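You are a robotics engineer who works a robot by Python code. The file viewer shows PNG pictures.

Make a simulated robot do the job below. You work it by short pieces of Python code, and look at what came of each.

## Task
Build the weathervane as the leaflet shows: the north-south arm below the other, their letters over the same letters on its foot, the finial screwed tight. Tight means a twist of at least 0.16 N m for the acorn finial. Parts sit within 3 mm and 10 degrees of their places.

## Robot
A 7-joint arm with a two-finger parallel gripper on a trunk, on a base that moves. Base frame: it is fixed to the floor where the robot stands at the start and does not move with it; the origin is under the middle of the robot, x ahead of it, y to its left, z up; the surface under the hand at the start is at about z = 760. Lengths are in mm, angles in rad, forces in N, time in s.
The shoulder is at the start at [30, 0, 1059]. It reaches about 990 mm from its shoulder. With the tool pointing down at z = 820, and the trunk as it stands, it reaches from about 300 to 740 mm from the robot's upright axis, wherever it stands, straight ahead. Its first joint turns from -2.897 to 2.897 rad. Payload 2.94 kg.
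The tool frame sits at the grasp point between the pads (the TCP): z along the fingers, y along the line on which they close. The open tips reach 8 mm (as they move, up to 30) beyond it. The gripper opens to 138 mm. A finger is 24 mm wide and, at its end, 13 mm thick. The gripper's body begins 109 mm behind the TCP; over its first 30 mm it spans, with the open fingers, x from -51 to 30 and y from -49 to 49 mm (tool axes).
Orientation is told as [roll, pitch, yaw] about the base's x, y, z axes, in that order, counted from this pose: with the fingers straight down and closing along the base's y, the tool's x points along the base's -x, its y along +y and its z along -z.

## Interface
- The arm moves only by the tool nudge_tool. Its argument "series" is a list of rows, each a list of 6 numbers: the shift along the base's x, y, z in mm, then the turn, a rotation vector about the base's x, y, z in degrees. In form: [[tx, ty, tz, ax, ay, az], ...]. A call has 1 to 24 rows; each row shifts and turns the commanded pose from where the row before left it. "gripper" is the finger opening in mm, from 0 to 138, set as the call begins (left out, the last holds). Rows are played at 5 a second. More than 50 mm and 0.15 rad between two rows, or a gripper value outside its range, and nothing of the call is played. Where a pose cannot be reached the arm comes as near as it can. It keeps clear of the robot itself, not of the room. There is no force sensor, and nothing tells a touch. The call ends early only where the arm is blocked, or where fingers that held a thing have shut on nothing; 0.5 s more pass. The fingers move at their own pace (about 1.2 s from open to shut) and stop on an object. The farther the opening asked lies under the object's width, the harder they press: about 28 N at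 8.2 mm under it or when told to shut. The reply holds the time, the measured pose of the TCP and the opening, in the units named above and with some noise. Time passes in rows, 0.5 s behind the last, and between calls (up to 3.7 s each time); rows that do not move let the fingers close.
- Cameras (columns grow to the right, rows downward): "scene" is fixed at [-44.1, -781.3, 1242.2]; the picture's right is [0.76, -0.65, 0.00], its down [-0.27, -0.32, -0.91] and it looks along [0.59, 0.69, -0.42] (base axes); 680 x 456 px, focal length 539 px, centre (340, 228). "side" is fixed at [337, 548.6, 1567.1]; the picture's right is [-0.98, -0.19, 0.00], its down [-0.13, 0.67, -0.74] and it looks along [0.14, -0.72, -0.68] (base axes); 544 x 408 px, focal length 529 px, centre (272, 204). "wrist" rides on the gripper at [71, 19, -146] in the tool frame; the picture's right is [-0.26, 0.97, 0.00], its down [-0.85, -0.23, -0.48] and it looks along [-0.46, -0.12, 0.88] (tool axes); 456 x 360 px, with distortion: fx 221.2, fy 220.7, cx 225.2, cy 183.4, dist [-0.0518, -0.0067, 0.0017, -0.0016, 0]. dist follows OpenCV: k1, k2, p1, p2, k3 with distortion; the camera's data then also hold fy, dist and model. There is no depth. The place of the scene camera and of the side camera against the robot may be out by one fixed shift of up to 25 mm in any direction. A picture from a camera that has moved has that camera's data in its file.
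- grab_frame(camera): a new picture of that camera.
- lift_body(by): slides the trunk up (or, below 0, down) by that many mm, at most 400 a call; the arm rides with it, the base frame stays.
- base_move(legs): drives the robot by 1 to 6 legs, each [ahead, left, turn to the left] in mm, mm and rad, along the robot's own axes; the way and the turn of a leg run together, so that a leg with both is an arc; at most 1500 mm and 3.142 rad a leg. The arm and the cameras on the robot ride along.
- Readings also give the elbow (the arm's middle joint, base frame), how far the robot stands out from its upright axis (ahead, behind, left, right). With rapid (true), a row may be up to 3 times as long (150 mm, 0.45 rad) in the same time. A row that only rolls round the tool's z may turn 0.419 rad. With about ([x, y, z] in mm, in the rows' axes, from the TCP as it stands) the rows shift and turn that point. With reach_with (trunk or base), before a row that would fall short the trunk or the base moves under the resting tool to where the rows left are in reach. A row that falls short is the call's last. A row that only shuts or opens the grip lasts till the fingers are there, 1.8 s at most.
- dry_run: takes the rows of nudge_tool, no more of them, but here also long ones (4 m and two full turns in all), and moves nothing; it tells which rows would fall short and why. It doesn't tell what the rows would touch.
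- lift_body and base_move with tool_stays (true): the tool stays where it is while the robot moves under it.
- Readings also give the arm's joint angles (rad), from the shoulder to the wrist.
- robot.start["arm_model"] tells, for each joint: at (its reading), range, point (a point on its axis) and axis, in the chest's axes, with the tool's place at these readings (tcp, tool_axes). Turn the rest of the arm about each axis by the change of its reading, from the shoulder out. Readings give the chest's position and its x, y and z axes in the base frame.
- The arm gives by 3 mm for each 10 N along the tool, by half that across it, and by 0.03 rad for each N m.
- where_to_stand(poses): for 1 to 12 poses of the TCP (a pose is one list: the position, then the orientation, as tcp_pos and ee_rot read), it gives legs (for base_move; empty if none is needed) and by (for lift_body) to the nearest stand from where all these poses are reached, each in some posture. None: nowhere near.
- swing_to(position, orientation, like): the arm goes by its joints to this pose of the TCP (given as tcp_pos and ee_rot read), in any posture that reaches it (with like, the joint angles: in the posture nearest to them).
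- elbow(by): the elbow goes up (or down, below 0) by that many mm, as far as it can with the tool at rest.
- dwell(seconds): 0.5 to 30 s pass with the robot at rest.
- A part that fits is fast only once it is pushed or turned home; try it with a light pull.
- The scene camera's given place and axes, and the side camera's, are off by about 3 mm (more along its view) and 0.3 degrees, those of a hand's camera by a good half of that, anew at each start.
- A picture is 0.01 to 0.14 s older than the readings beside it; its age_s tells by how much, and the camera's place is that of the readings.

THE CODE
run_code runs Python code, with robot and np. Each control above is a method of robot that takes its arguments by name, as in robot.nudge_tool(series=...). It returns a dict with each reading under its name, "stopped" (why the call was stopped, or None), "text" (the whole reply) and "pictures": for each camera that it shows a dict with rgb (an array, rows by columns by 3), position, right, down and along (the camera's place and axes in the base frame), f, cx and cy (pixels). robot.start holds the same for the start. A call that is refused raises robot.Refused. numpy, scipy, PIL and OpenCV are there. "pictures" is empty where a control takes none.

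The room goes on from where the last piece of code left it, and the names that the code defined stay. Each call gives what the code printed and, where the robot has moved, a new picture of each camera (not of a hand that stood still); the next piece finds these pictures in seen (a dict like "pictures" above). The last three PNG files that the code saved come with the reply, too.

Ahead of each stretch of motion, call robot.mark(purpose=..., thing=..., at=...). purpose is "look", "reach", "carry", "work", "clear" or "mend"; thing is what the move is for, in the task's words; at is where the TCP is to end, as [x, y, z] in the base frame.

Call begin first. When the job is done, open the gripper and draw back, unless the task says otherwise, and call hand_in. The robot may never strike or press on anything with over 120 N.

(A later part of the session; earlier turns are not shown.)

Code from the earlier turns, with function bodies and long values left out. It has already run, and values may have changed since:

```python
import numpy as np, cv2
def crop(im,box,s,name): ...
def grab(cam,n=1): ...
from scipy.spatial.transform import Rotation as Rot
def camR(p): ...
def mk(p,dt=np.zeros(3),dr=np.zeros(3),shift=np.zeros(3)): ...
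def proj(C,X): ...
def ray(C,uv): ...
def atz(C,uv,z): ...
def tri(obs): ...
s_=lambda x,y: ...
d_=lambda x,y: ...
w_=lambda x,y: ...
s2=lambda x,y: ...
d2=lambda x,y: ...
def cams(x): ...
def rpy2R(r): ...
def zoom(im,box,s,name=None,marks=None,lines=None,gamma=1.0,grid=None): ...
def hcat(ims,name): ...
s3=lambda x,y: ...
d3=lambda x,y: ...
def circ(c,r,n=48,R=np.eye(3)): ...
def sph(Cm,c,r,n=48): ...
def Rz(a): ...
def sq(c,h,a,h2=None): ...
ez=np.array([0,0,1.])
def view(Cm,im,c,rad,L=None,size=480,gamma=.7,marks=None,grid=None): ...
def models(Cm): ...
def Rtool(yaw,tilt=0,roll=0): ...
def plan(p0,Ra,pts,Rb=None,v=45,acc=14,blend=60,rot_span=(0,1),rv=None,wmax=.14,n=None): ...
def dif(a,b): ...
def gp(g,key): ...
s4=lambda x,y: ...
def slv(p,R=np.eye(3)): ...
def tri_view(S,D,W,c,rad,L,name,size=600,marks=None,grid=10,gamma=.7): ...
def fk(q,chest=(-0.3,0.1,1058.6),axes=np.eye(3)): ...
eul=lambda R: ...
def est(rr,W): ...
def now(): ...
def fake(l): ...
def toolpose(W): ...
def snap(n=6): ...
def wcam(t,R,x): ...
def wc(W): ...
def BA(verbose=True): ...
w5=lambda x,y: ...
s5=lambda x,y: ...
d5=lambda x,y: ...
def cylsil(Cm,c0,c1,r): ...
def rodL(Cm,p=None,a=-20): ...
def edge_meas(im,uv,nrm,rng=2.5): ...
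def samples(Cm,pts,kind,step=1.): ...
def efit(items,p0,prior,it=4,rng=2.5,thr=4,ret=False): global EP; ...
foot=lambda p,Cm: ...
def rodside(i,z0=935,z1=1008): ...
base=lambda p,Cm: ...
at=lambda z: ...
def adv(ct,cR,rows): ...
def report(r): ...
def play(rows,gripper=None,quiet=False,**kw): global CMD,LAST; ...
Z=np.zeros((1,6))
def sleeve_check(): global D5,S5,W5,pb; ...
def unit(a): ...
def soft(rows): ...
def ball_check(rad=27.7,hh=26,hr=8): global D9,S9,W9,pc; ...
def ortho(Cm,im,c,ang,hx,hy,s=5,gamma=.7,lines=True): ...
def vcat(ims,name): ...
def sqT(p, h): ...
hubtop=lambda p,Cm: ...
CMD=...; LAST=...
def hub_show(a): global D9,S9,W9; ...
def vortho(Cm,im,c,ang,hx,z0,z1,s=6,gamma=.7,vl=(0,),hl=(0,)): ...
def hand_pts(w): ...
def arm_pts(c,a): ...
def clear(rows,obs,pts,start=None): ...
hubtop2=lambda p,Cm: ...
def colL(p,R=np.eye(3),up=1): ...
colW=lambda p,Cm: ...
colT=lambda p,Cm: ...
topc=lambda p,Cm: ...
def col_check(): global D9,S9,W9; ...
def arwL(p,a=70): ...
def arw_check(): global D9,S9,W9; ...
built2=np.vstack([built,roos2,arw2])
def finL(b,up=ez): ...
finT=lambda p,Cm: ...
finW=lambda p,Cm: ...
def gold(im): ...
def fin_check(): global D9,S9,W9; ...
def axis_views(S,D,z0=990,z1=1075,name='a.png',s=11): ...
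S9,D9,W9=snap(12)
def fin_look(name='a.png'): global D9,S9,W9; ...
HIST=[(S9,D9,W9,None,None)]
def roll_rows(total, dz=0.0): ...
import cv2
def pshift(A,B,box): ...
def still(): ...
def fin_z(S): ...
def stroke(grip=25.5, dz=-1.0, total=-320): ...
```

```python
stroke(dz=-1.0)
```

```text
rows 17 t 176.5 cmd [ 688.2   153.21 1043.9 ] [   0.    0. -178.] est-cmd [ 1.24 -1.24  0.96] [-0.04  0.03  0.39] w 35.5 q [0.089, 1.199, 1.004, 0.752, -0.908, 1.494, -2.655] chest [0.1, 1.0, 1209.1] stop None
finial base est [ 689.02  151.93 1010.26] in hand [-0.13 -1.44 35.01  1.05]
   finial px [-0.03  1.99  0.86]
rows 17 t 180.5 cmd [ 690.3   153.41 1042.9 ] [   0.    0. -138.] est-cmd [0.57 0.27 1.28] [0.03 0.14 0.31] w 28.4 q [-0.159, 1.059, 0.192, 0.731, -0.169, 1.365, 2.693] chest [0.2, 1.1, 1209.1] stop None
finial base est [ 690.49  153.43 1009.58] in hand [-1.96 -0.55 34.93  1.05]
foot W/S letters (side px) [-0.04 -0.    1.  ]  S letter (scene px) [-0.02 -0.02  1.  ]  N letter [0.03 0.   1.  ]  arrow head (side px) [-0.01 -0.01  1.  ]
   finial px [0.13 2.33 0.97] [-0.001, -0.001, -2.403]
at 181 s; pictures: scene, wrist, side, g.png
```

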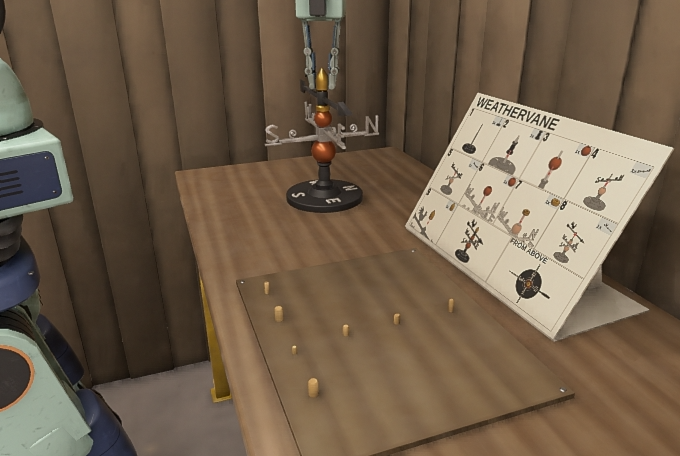

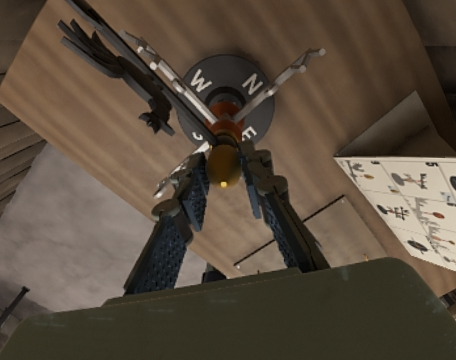

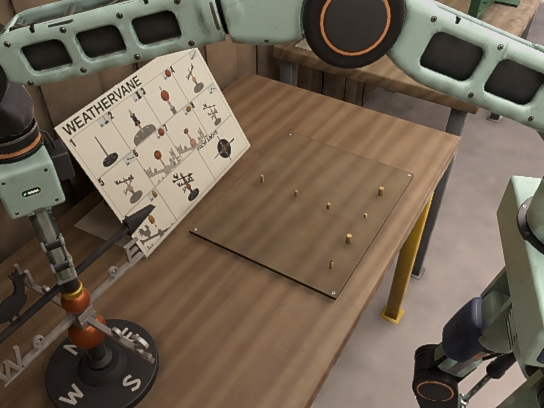

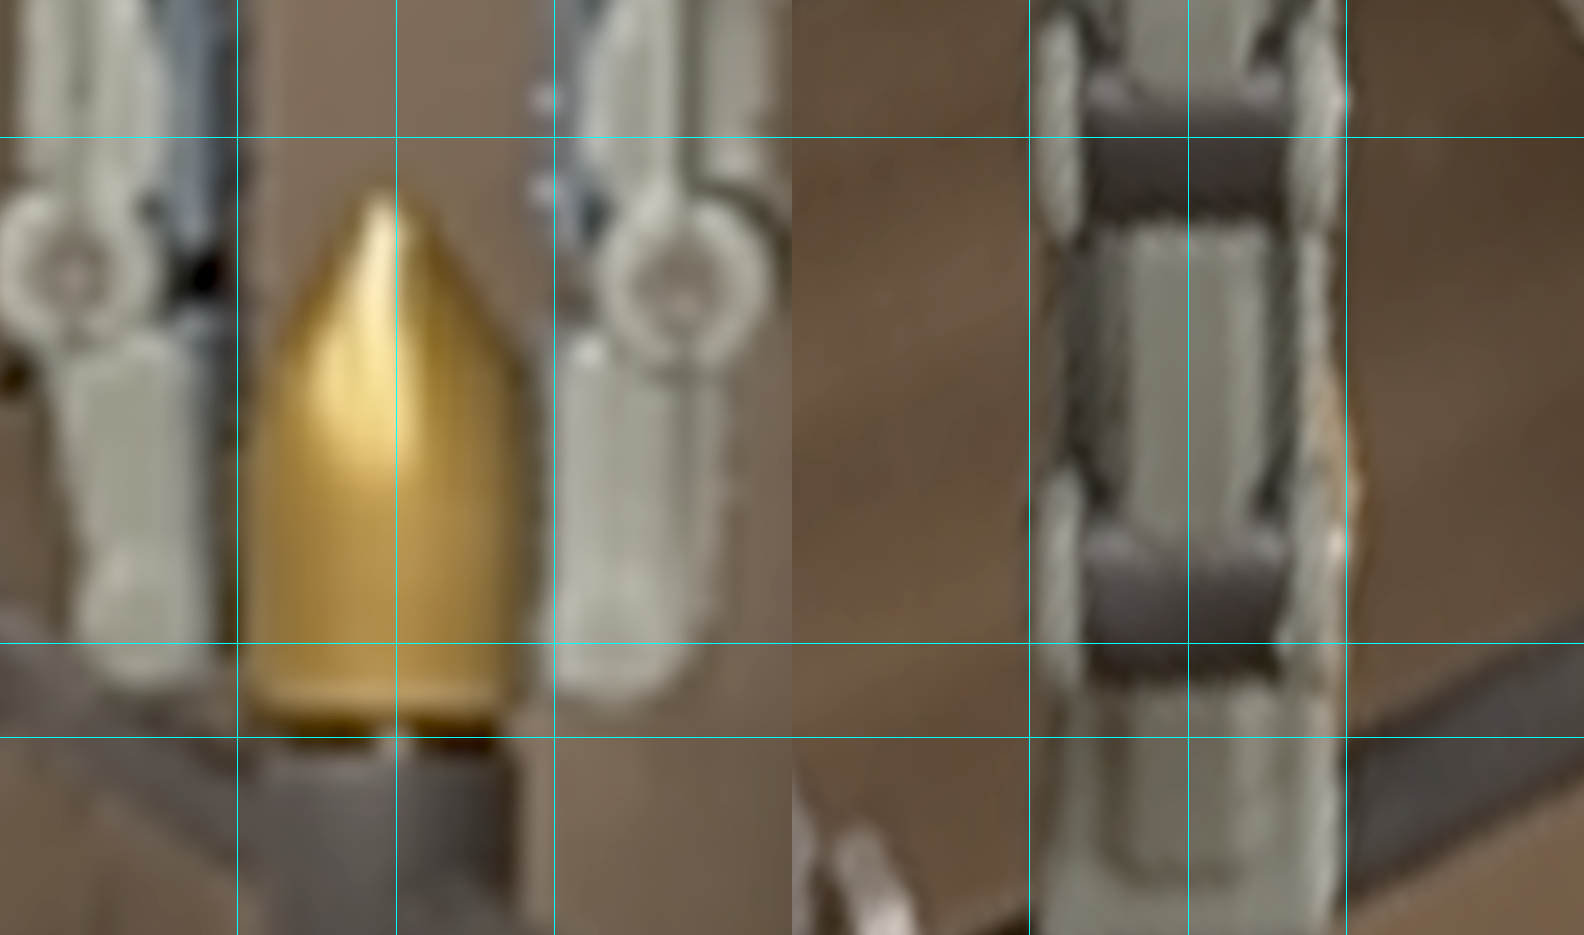

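```python
robot.mark(purpose="work", thing="acorn finial", at=[690.3,152.0,1043.5])
r=np.array([[0,0,0,0,0,0],[0,-0.4,0.4,0,0,-4],[0,0,0,0,0,-5],[0,0,0,0,0,-4],[0,0,0,0,0,-2.]])
print(robot.dry_run(series=r.tolist())['text'])
play(r,gripper=22)
fin_look('g.png'); still(); print('   finial px',fin_z(S9), LAST['ee_rot'], 'lag deg', np.degrees(LAST['ee_rot'][2])+153)
```

```text
every row is in reach
rows 5 t 182.1 cmd [ 690.3   153.01 1043.3 ] [   0.    0. -153.] est-cmd [-0.37 -0.02  0.35] [-0.01  0.01  0.44] w 29.0 q [-0.161, 1.054, 0.182, 0.745, -0.161, 1.353, 2.95] chest [-0.1, 1.2, 1209.1] stop None
finial base est [ 689.57  152.8  1009.05] in hand [-1.47 -0.47 35.01  1.04]
foot W/S letters (side px) [-0.05 -0.01  1.  ]  S letter (scene px) [-0.02 -0.02  1.  ]  N letter [0.02 0.01 1.  ]  arrow head (side px) [-0.01 -0.01  1.  ]
   finial px [0.04 2.26 0.98] [0.0, 0.0, -2.663] lag deg 0.42133915666178723
at 182 s; pictures: scene, wrist, side, g.png
```

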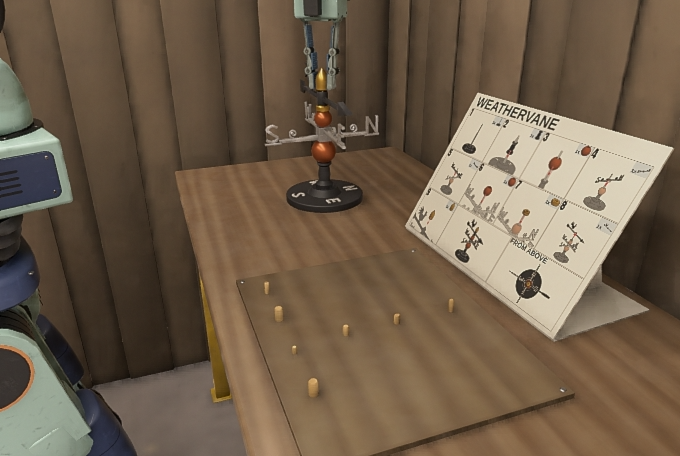

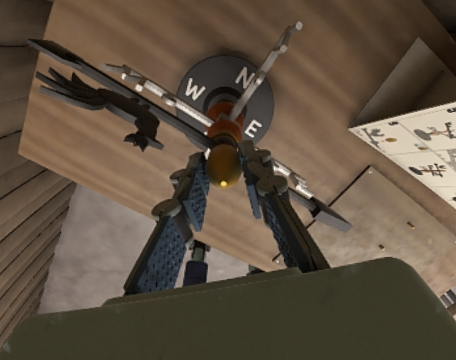

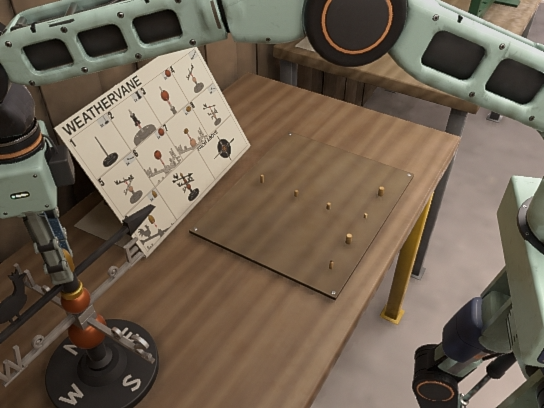

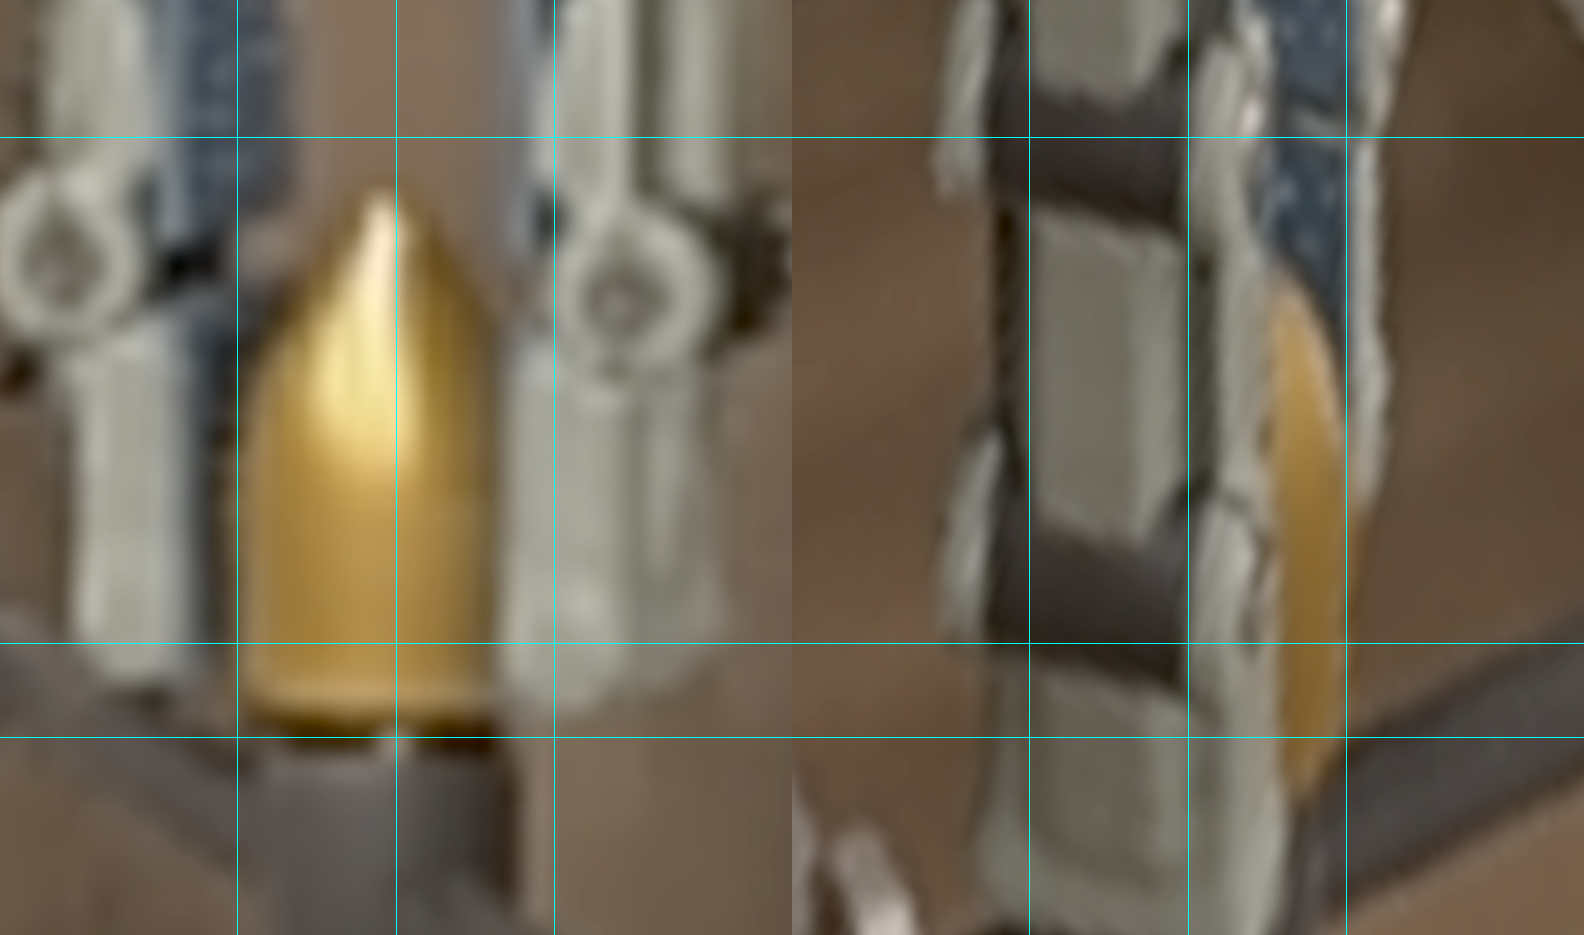

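```python
from PIL import Image
sel=[h for h in HIST if h[4] is not None and h[4]['time']>138.3]
rows_=[]
for h in sel:
    print(h[4]['time'], round(np.degrees(h[4]['ee_rot'][2]),1), h[4]['width'])
crops=[np.asarray(h[2]['rgb'],np.float32)[138:196,198:252] for h in sel]
def up(a,s=5): return cv2.resize(a,None,fx=s,fy=s,interpolation=cv2.INTER_CUBIC)
top=[];bot=[]
for h,c in zip(sel,crops):
    if h[4]['width']>32: continue
    top.append(np.clip(up(c)*1.8,0,255))
    g=np.log(c[...,:2].mean(2)+3); hp=g-cv2.GaussianBlur(g,(0,0),2.0)
    bot.append(np.repeat(np.clip(128+up(hp)*2500,0,255)[...,None],3,2))
Image.fromarray(np.vstack([np.hstack(top[-6:]),np.hstack(bot[-6:])]).astype(np.uint8)).save('a.png')
ims=[]
for h in sel:
    if abs(np.degrees(h[4]['ee_rot'][2])+145)<10:
        a=np.asarray(h[0]['rgb'],np.float32)
        print(h[4]['time'],'tip column',np.round(a[63:73,320:323,:2].mean((1,2))).astype(int),' base',np.round(a[83:93,317:326,0].mean(1)).astype(int))
```

```text
138.6 -138.0 28.4
138.6 -138.0 28.4
142.7 -177.9 35.6
143.3 -178.1 35.6
145.9 21.9 29.0
148.2 -138.1 29.0
152.3 -177.8 36.1
156.4 -138.3 28.5
160.4 -177.7 35.8
164.4 -138.0 29.0
168.5 -177.8 36.4
172.5 -138.1 28.4
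176.5 -177.6 35.5
180.5 -137.7 28.4
182.1 -152.6 29.0
138.6 tip column [ 86  84  87 142 161 175 189 195 202 208]  base [140 141 141 142 130  78  83  81  62  66]
138.6 tip column [ 86  84  87 142 161 176 189 195 201 208]  base [140 141 140 141 130  78  83  81  62  66]
148.2 tip column [ 85  84  84 106 151 168 181 193 198 205]  base [141 139 138 140 143  88  79  79  55  66]
156.4 tip column [ 86  86  85  88 143 163 180 188 195 200]  base [147 145 144 144 146 134  75  79  55  66]
164.4 tip column [ 84  84  84  82 102 144 158 178 192 199]  base [144 141 139 139 141 145  79  69  55  66]
172.5 tip column [ 85  85  85  83  86 139 155 172 186 194]  base [142 138 136 135 135 142 128  56  50  66]
180.5 tip column [ 84  84  84  83  84 115 155 167 181 190]  base [140 137 134 133 133 136 138  66  47  66]
182.1 tip column [ 87  86  86  86  87 121 159 173 187 198]  base [137 134 132 130 131 137 138  68  47  67]
at 182 s; pictures: a.png
```

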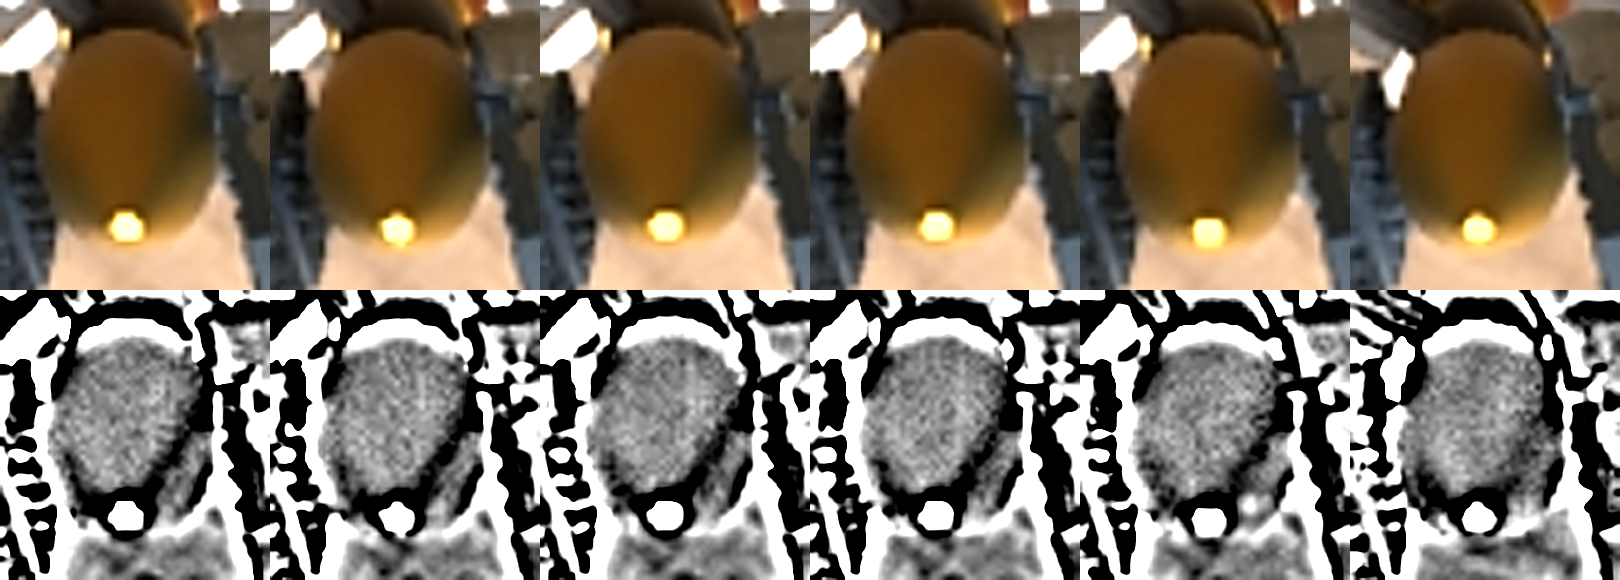

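```python
robot.mark(purpose="work", thing="acorn finial", at=[690.3,152.5,1043.5])
b=roll_rows(125); b[0,0]=-0.6
play(np.vstack([Z,b]),gripper=36)
fin_look('g.png')
r=roll_rows(-110,-0.2); r[0,0]=0.6
play(np.vstack([Z,r]),gripper=16)
fin_look('g.png'); still(); print('   finial px',fin_z(S9), LAST['ee_rot'], 'lag deg', np.degrees(LAST['ee_rot'][2])+138)
a=np.asarray(S9['rgb'],np.float32)
print('tip column',np.round(a[63:73,320:323,:2].mean((1,2))).astype(int),' base',np.round(a[83:93,317:326,0].mean(1)).astype(int))
```

```text
rows 9 t 184.6 cmd [ 689.7   153.01 1043.3 ] [  0.   0. -28.] est-cmd [ 1.08 -0.31  0.92] [-0.17 -0.14  0.12] w 35.9 q [-0.056, 1.086, 0.492, 0.744, -0.443, 1.384, 0.874] chest [-0.1, 0.8, 1208.9] stop None
finial base est [ 691.22  152.41 1009.63] in hand [-0.13 -0.11 34.96  1.06]
rows 8 t 186.8 cmd [ 690.3   153.01 1043.1 ] [   0.    0. -138.] est-cmd [ 0.1  -1.38  0.57] [0.   0.06 0.19] w 29.4 q [-0.155, 1.056, 0.195, 0.742, -0.173, 1.356, 2.695] chest [0.1, 0.0, 1208.9] stop None
finial base est [ 690.07  151.37 1009.07] in hand [-1.43 -0.5  34.95  1.05]
foot W/S letters (side px) [-0.05 -0.02  1.  ]  S letter (scene px) [-0.02 -0.02  1.  ]  N letter [ 0.03 -0.    1.  ]  arrow head (side px) [-0.02 -0.01  1.  ]
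   finial px [0.13 2.37 0.97] [-0.001, -0.001, -2.406] lag deg 0.14635449152393676
tip column [ 85  85  85  84  84 114 153 166 182 194]  base [140 136 133 132 131 136 138  69  48  66]
at 187 s; pictures: scene, wrist, side, g.png
```

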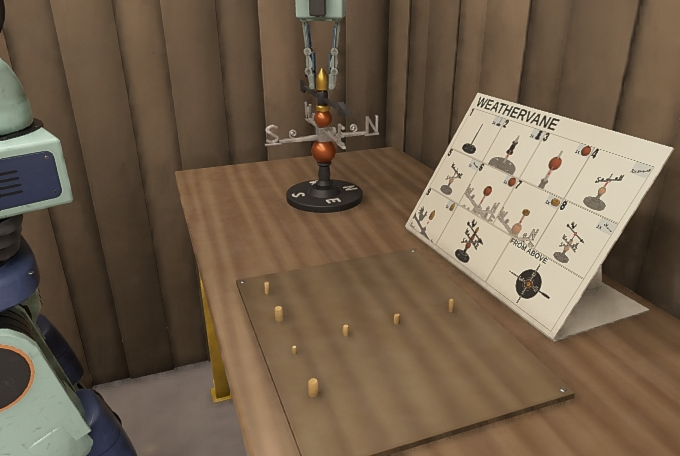

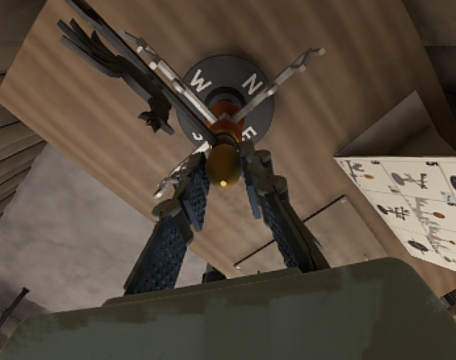

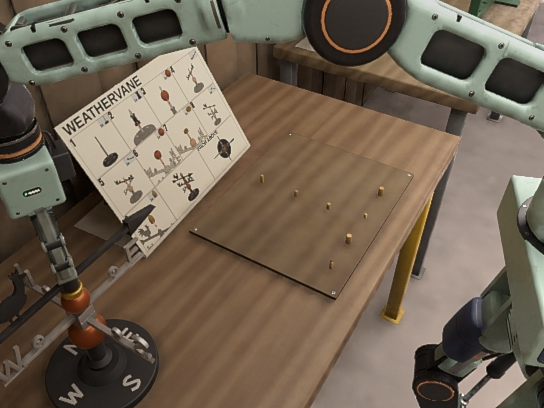

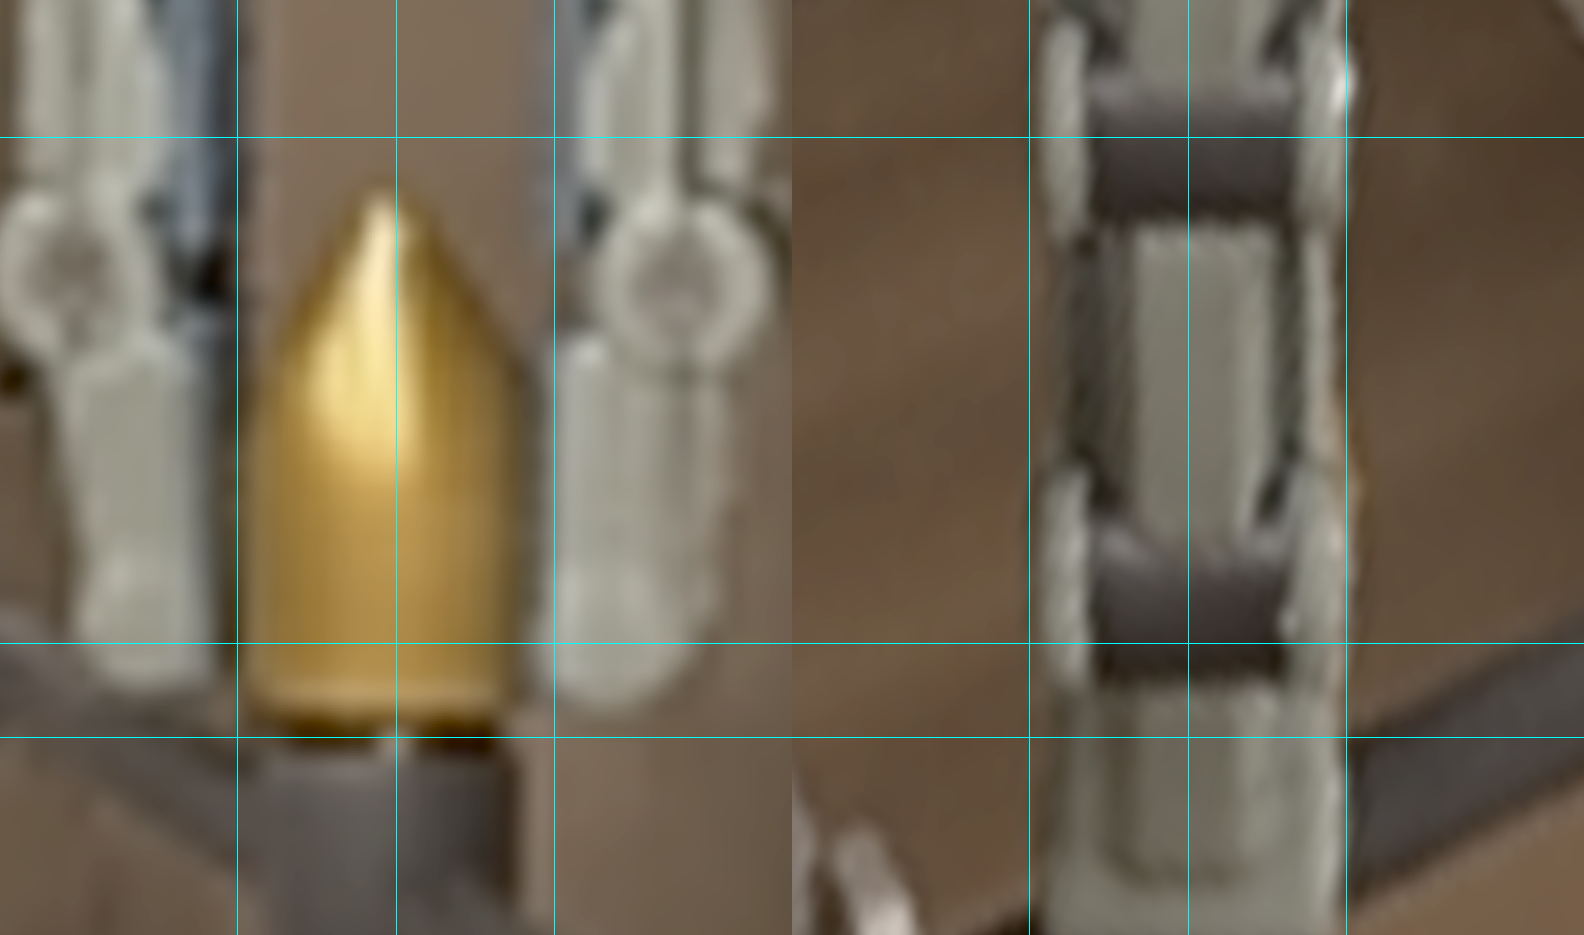

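```python
same=[h for h in HIST if h[4] is not None and h[4]['time']>138.3 and abs(np.degrees(h[4]['ee_rot'][2])+138)<2][1:]
def ecc(A,B,box,dy0):
    x0,y0,x1,y1=box
    a=np.asarray(A['rgb'],np.float32)[y0:y1,x0:x1].mean(2); b=np.asarray(B['rgb'],np.float32).mean(2)
    M=np.array([[1,0,x0],[0,1,y0+dy0]],np.float32)
    cc,M=cv2.findTransformECC(a,b,M,cv2.MOTION_TRANSLATION,(3,200,1e-7),None,1)
    return round(float(M[1,2]-y0),3)
for a_,b_ in zip(same[:-1],same[1:]):
    Ra=b_[2]['pose'][1]; lag=Rot.from_matrix(Ra@b_[3][1].T).as_rotvec(degrees=True)[2]
    print(b_[4]['time'],'sink px',ecc(a_[0],b_[0],(318,70,325,82),0.3),'lag',round(lag,2))
p0=CMD[0].copy()
pts=[p0+unit(222)*45+ez*35, p0+unit(215)*170+ez*75]
out=plan(p0,CMD[1],pts)
print(np.round(out,1))
print(clear(out,built2,hand_pts(40)))
print(robot.dry_run(series=np.round(out,3).tolist())['text'])
```

```text
148.2 sink px 0.528 lag -0.18
156.4 sink px 0.565 lag -0.23
164.4 sink px 0.532 lag 0.03
172.5 sink px 0.501 lag -0.13
180.5 sink px 0.227 lag 0.31
186.8 sink px -0.012 lag 0.19
[[ -7.2  -6.5   7.6   0.    0.    0. ]
 [-15.3 -13.1  14.2   0.    0.    0. ]
 [-26.4 -19.5  16.9   0.    0.    0. ]
 [-30.9 -20.5  13.9   0.    0.    0. ]
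 [-29.7 -18.9  11.3   0.    0.    0. ]
 [-19.8 -12.6   7.5   0.    0.    0. ]
 [ -9.9  -6.3   3.7   0.    0.    0. ]]
[15, 18, 37, 53, 67, 84, 96]
every row is in reach
at 187 s; pictures: scene, wrist, side
```

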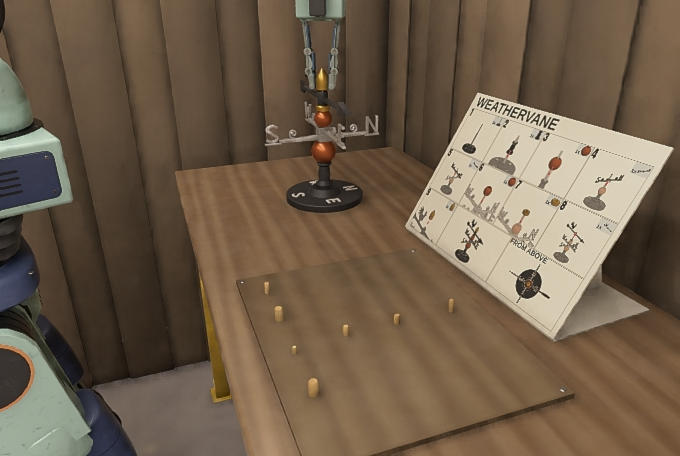

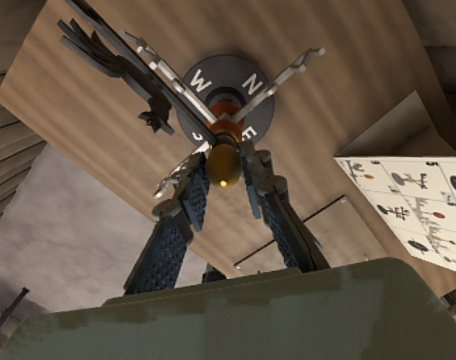

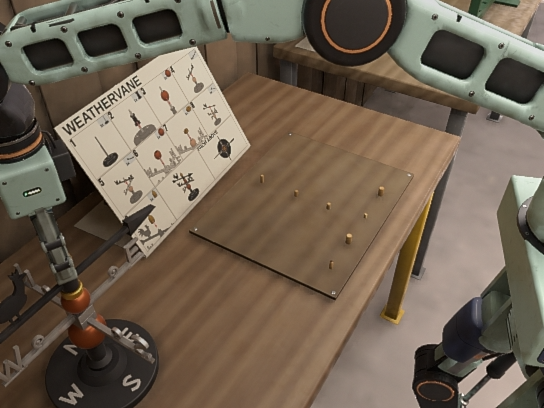

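```python
print(clear(np.vstack([Z,out]),built2,hand_pts(55)))
robot.mark(purpose="clear", thing="acorn finial", at=np.round(pts[-1],1).tolist())
play(np.vstack([Z,out]),gripper=55)
S9,D9,W9=snap(10); still()
axis_views(S9,D9,z0=755,z1=1085,name='a.png',s=3)
hcat([Image.fromarray(np.asarray(S9['rgb']).astype(np.uint8)[40:220,240:410]).resize((850,900),Image.BICUBIC),
      Image.fromarray(np.asarray(D9['rgb']).astype(np.uint8)[183:408,0:190]).resize((760,900),Image.BICUBIC)],'b.png')
Image.fromarray(np.asarray(S9['rgb']).astype(np.uint8)[85:345,400:680]).resize((1400,1300),Image.LANCZOS).save('c.png')
```

```text
[22, 22, 24, 41, 51, 64, 81, 93]
rows 8 t 189.3 cmd [ 551.04   55.51 1118.1 ] [   0.    0. -138.] est-cmd [ 0.99 -1.22  0.63] [ 0.09 -0.06  0.15] w 54.0 q [0.07, 0.483, 0.239, 1.55, -0.12, 1.121, 2.601] chest [0.2, -0.2, 1208.4] stop None
foot W/S letters (side px) [-0.05 -0.    1.  ]  S letter (scene px) [-0.01 -0.    1.  ]  N letter [0.01 0.03 0.99]  arrow head (side px) [-0.   -0.02  1.  ]
at 189 s; pictures: scene, wrist, side, a.png, b.png, c.png
```

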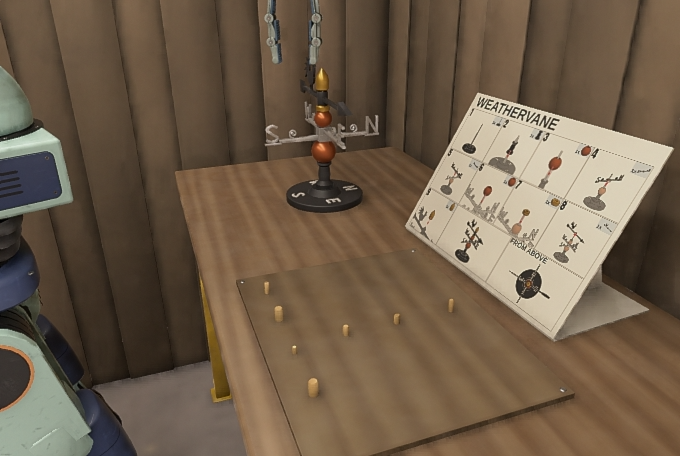

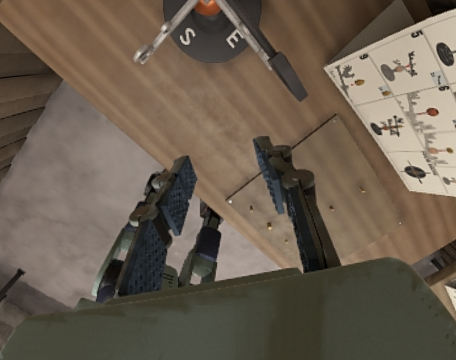

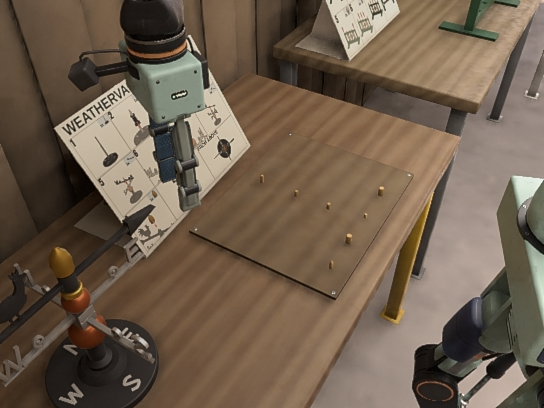

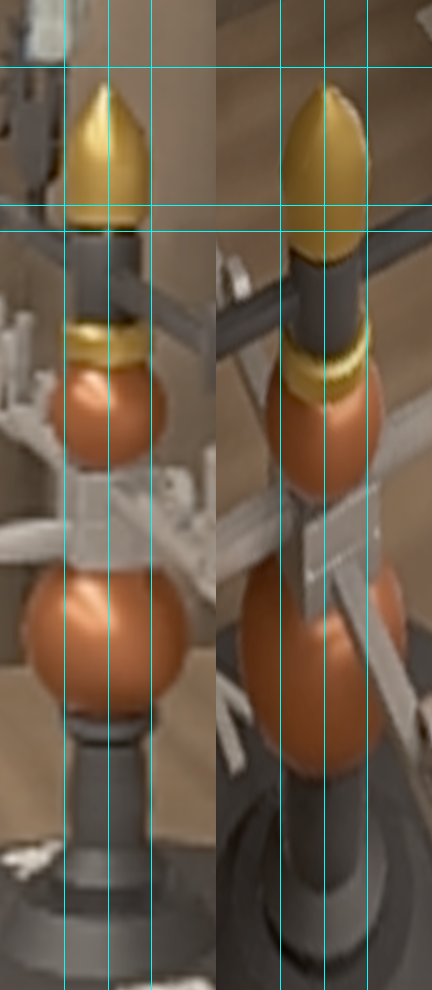

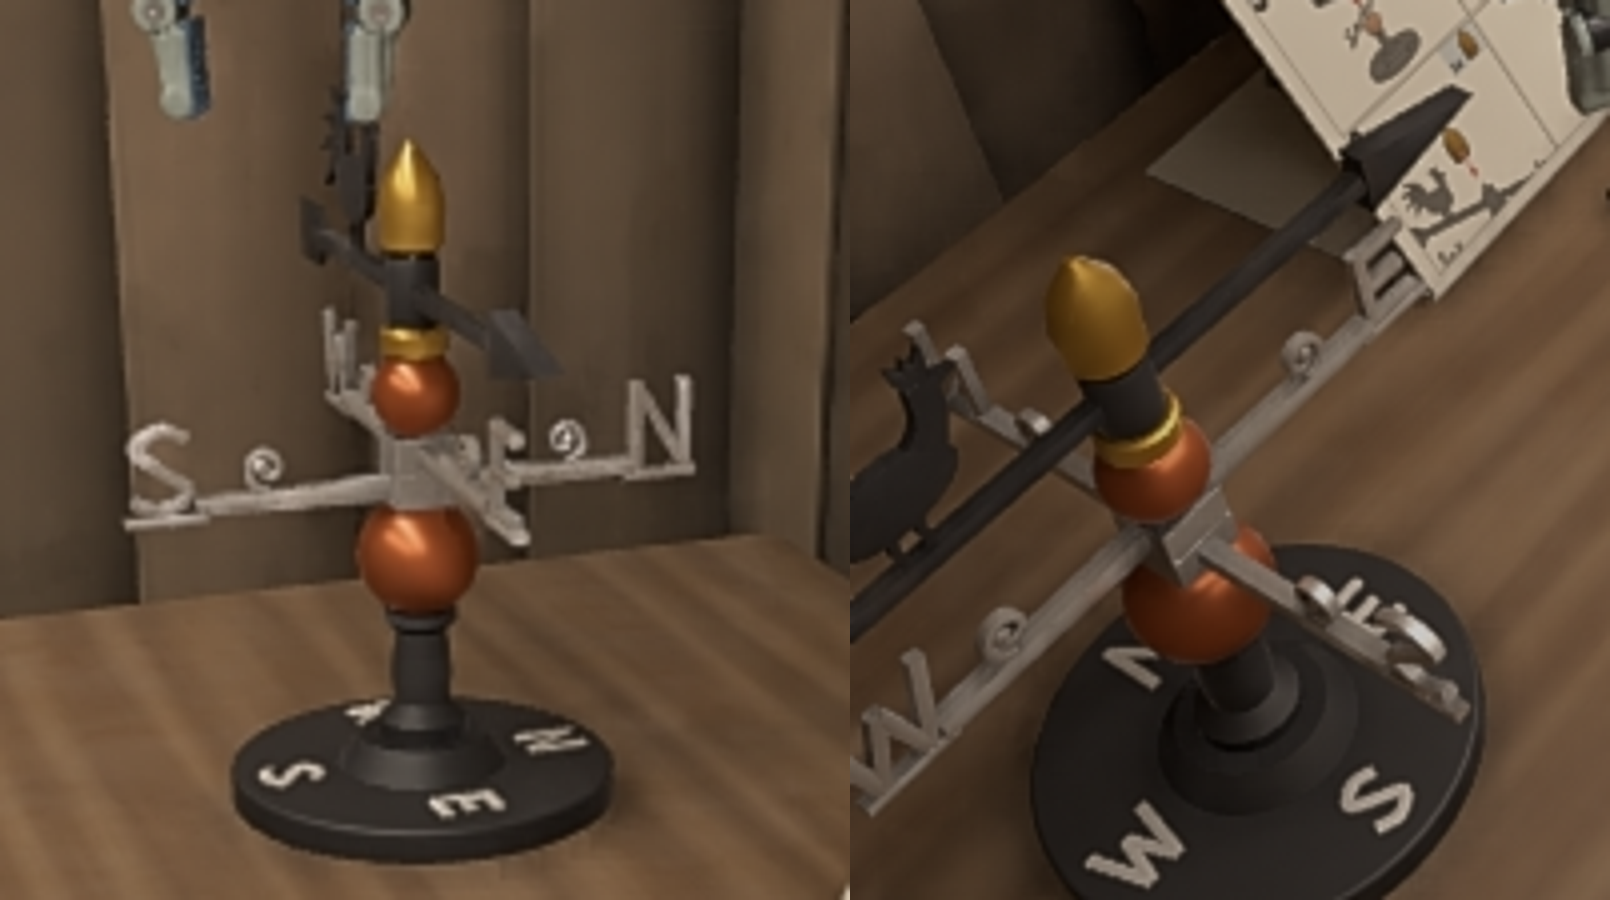

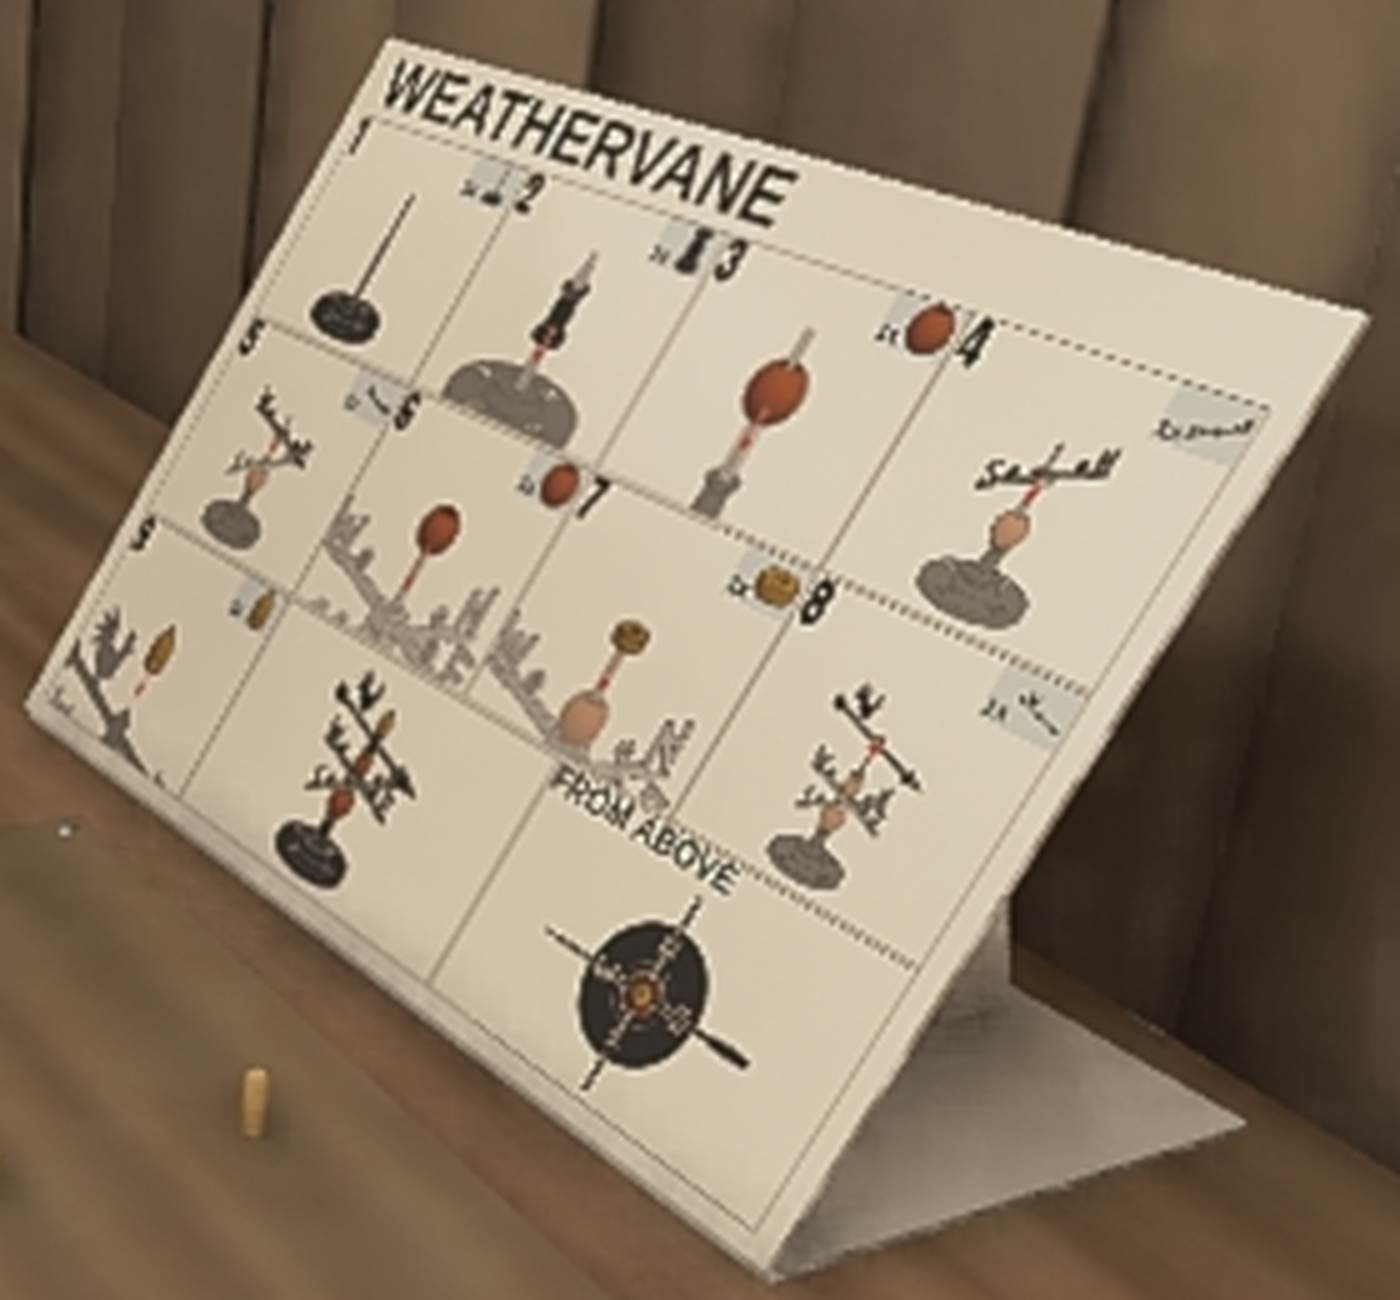

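Request:
hand_in()

```text
Handed in.
```

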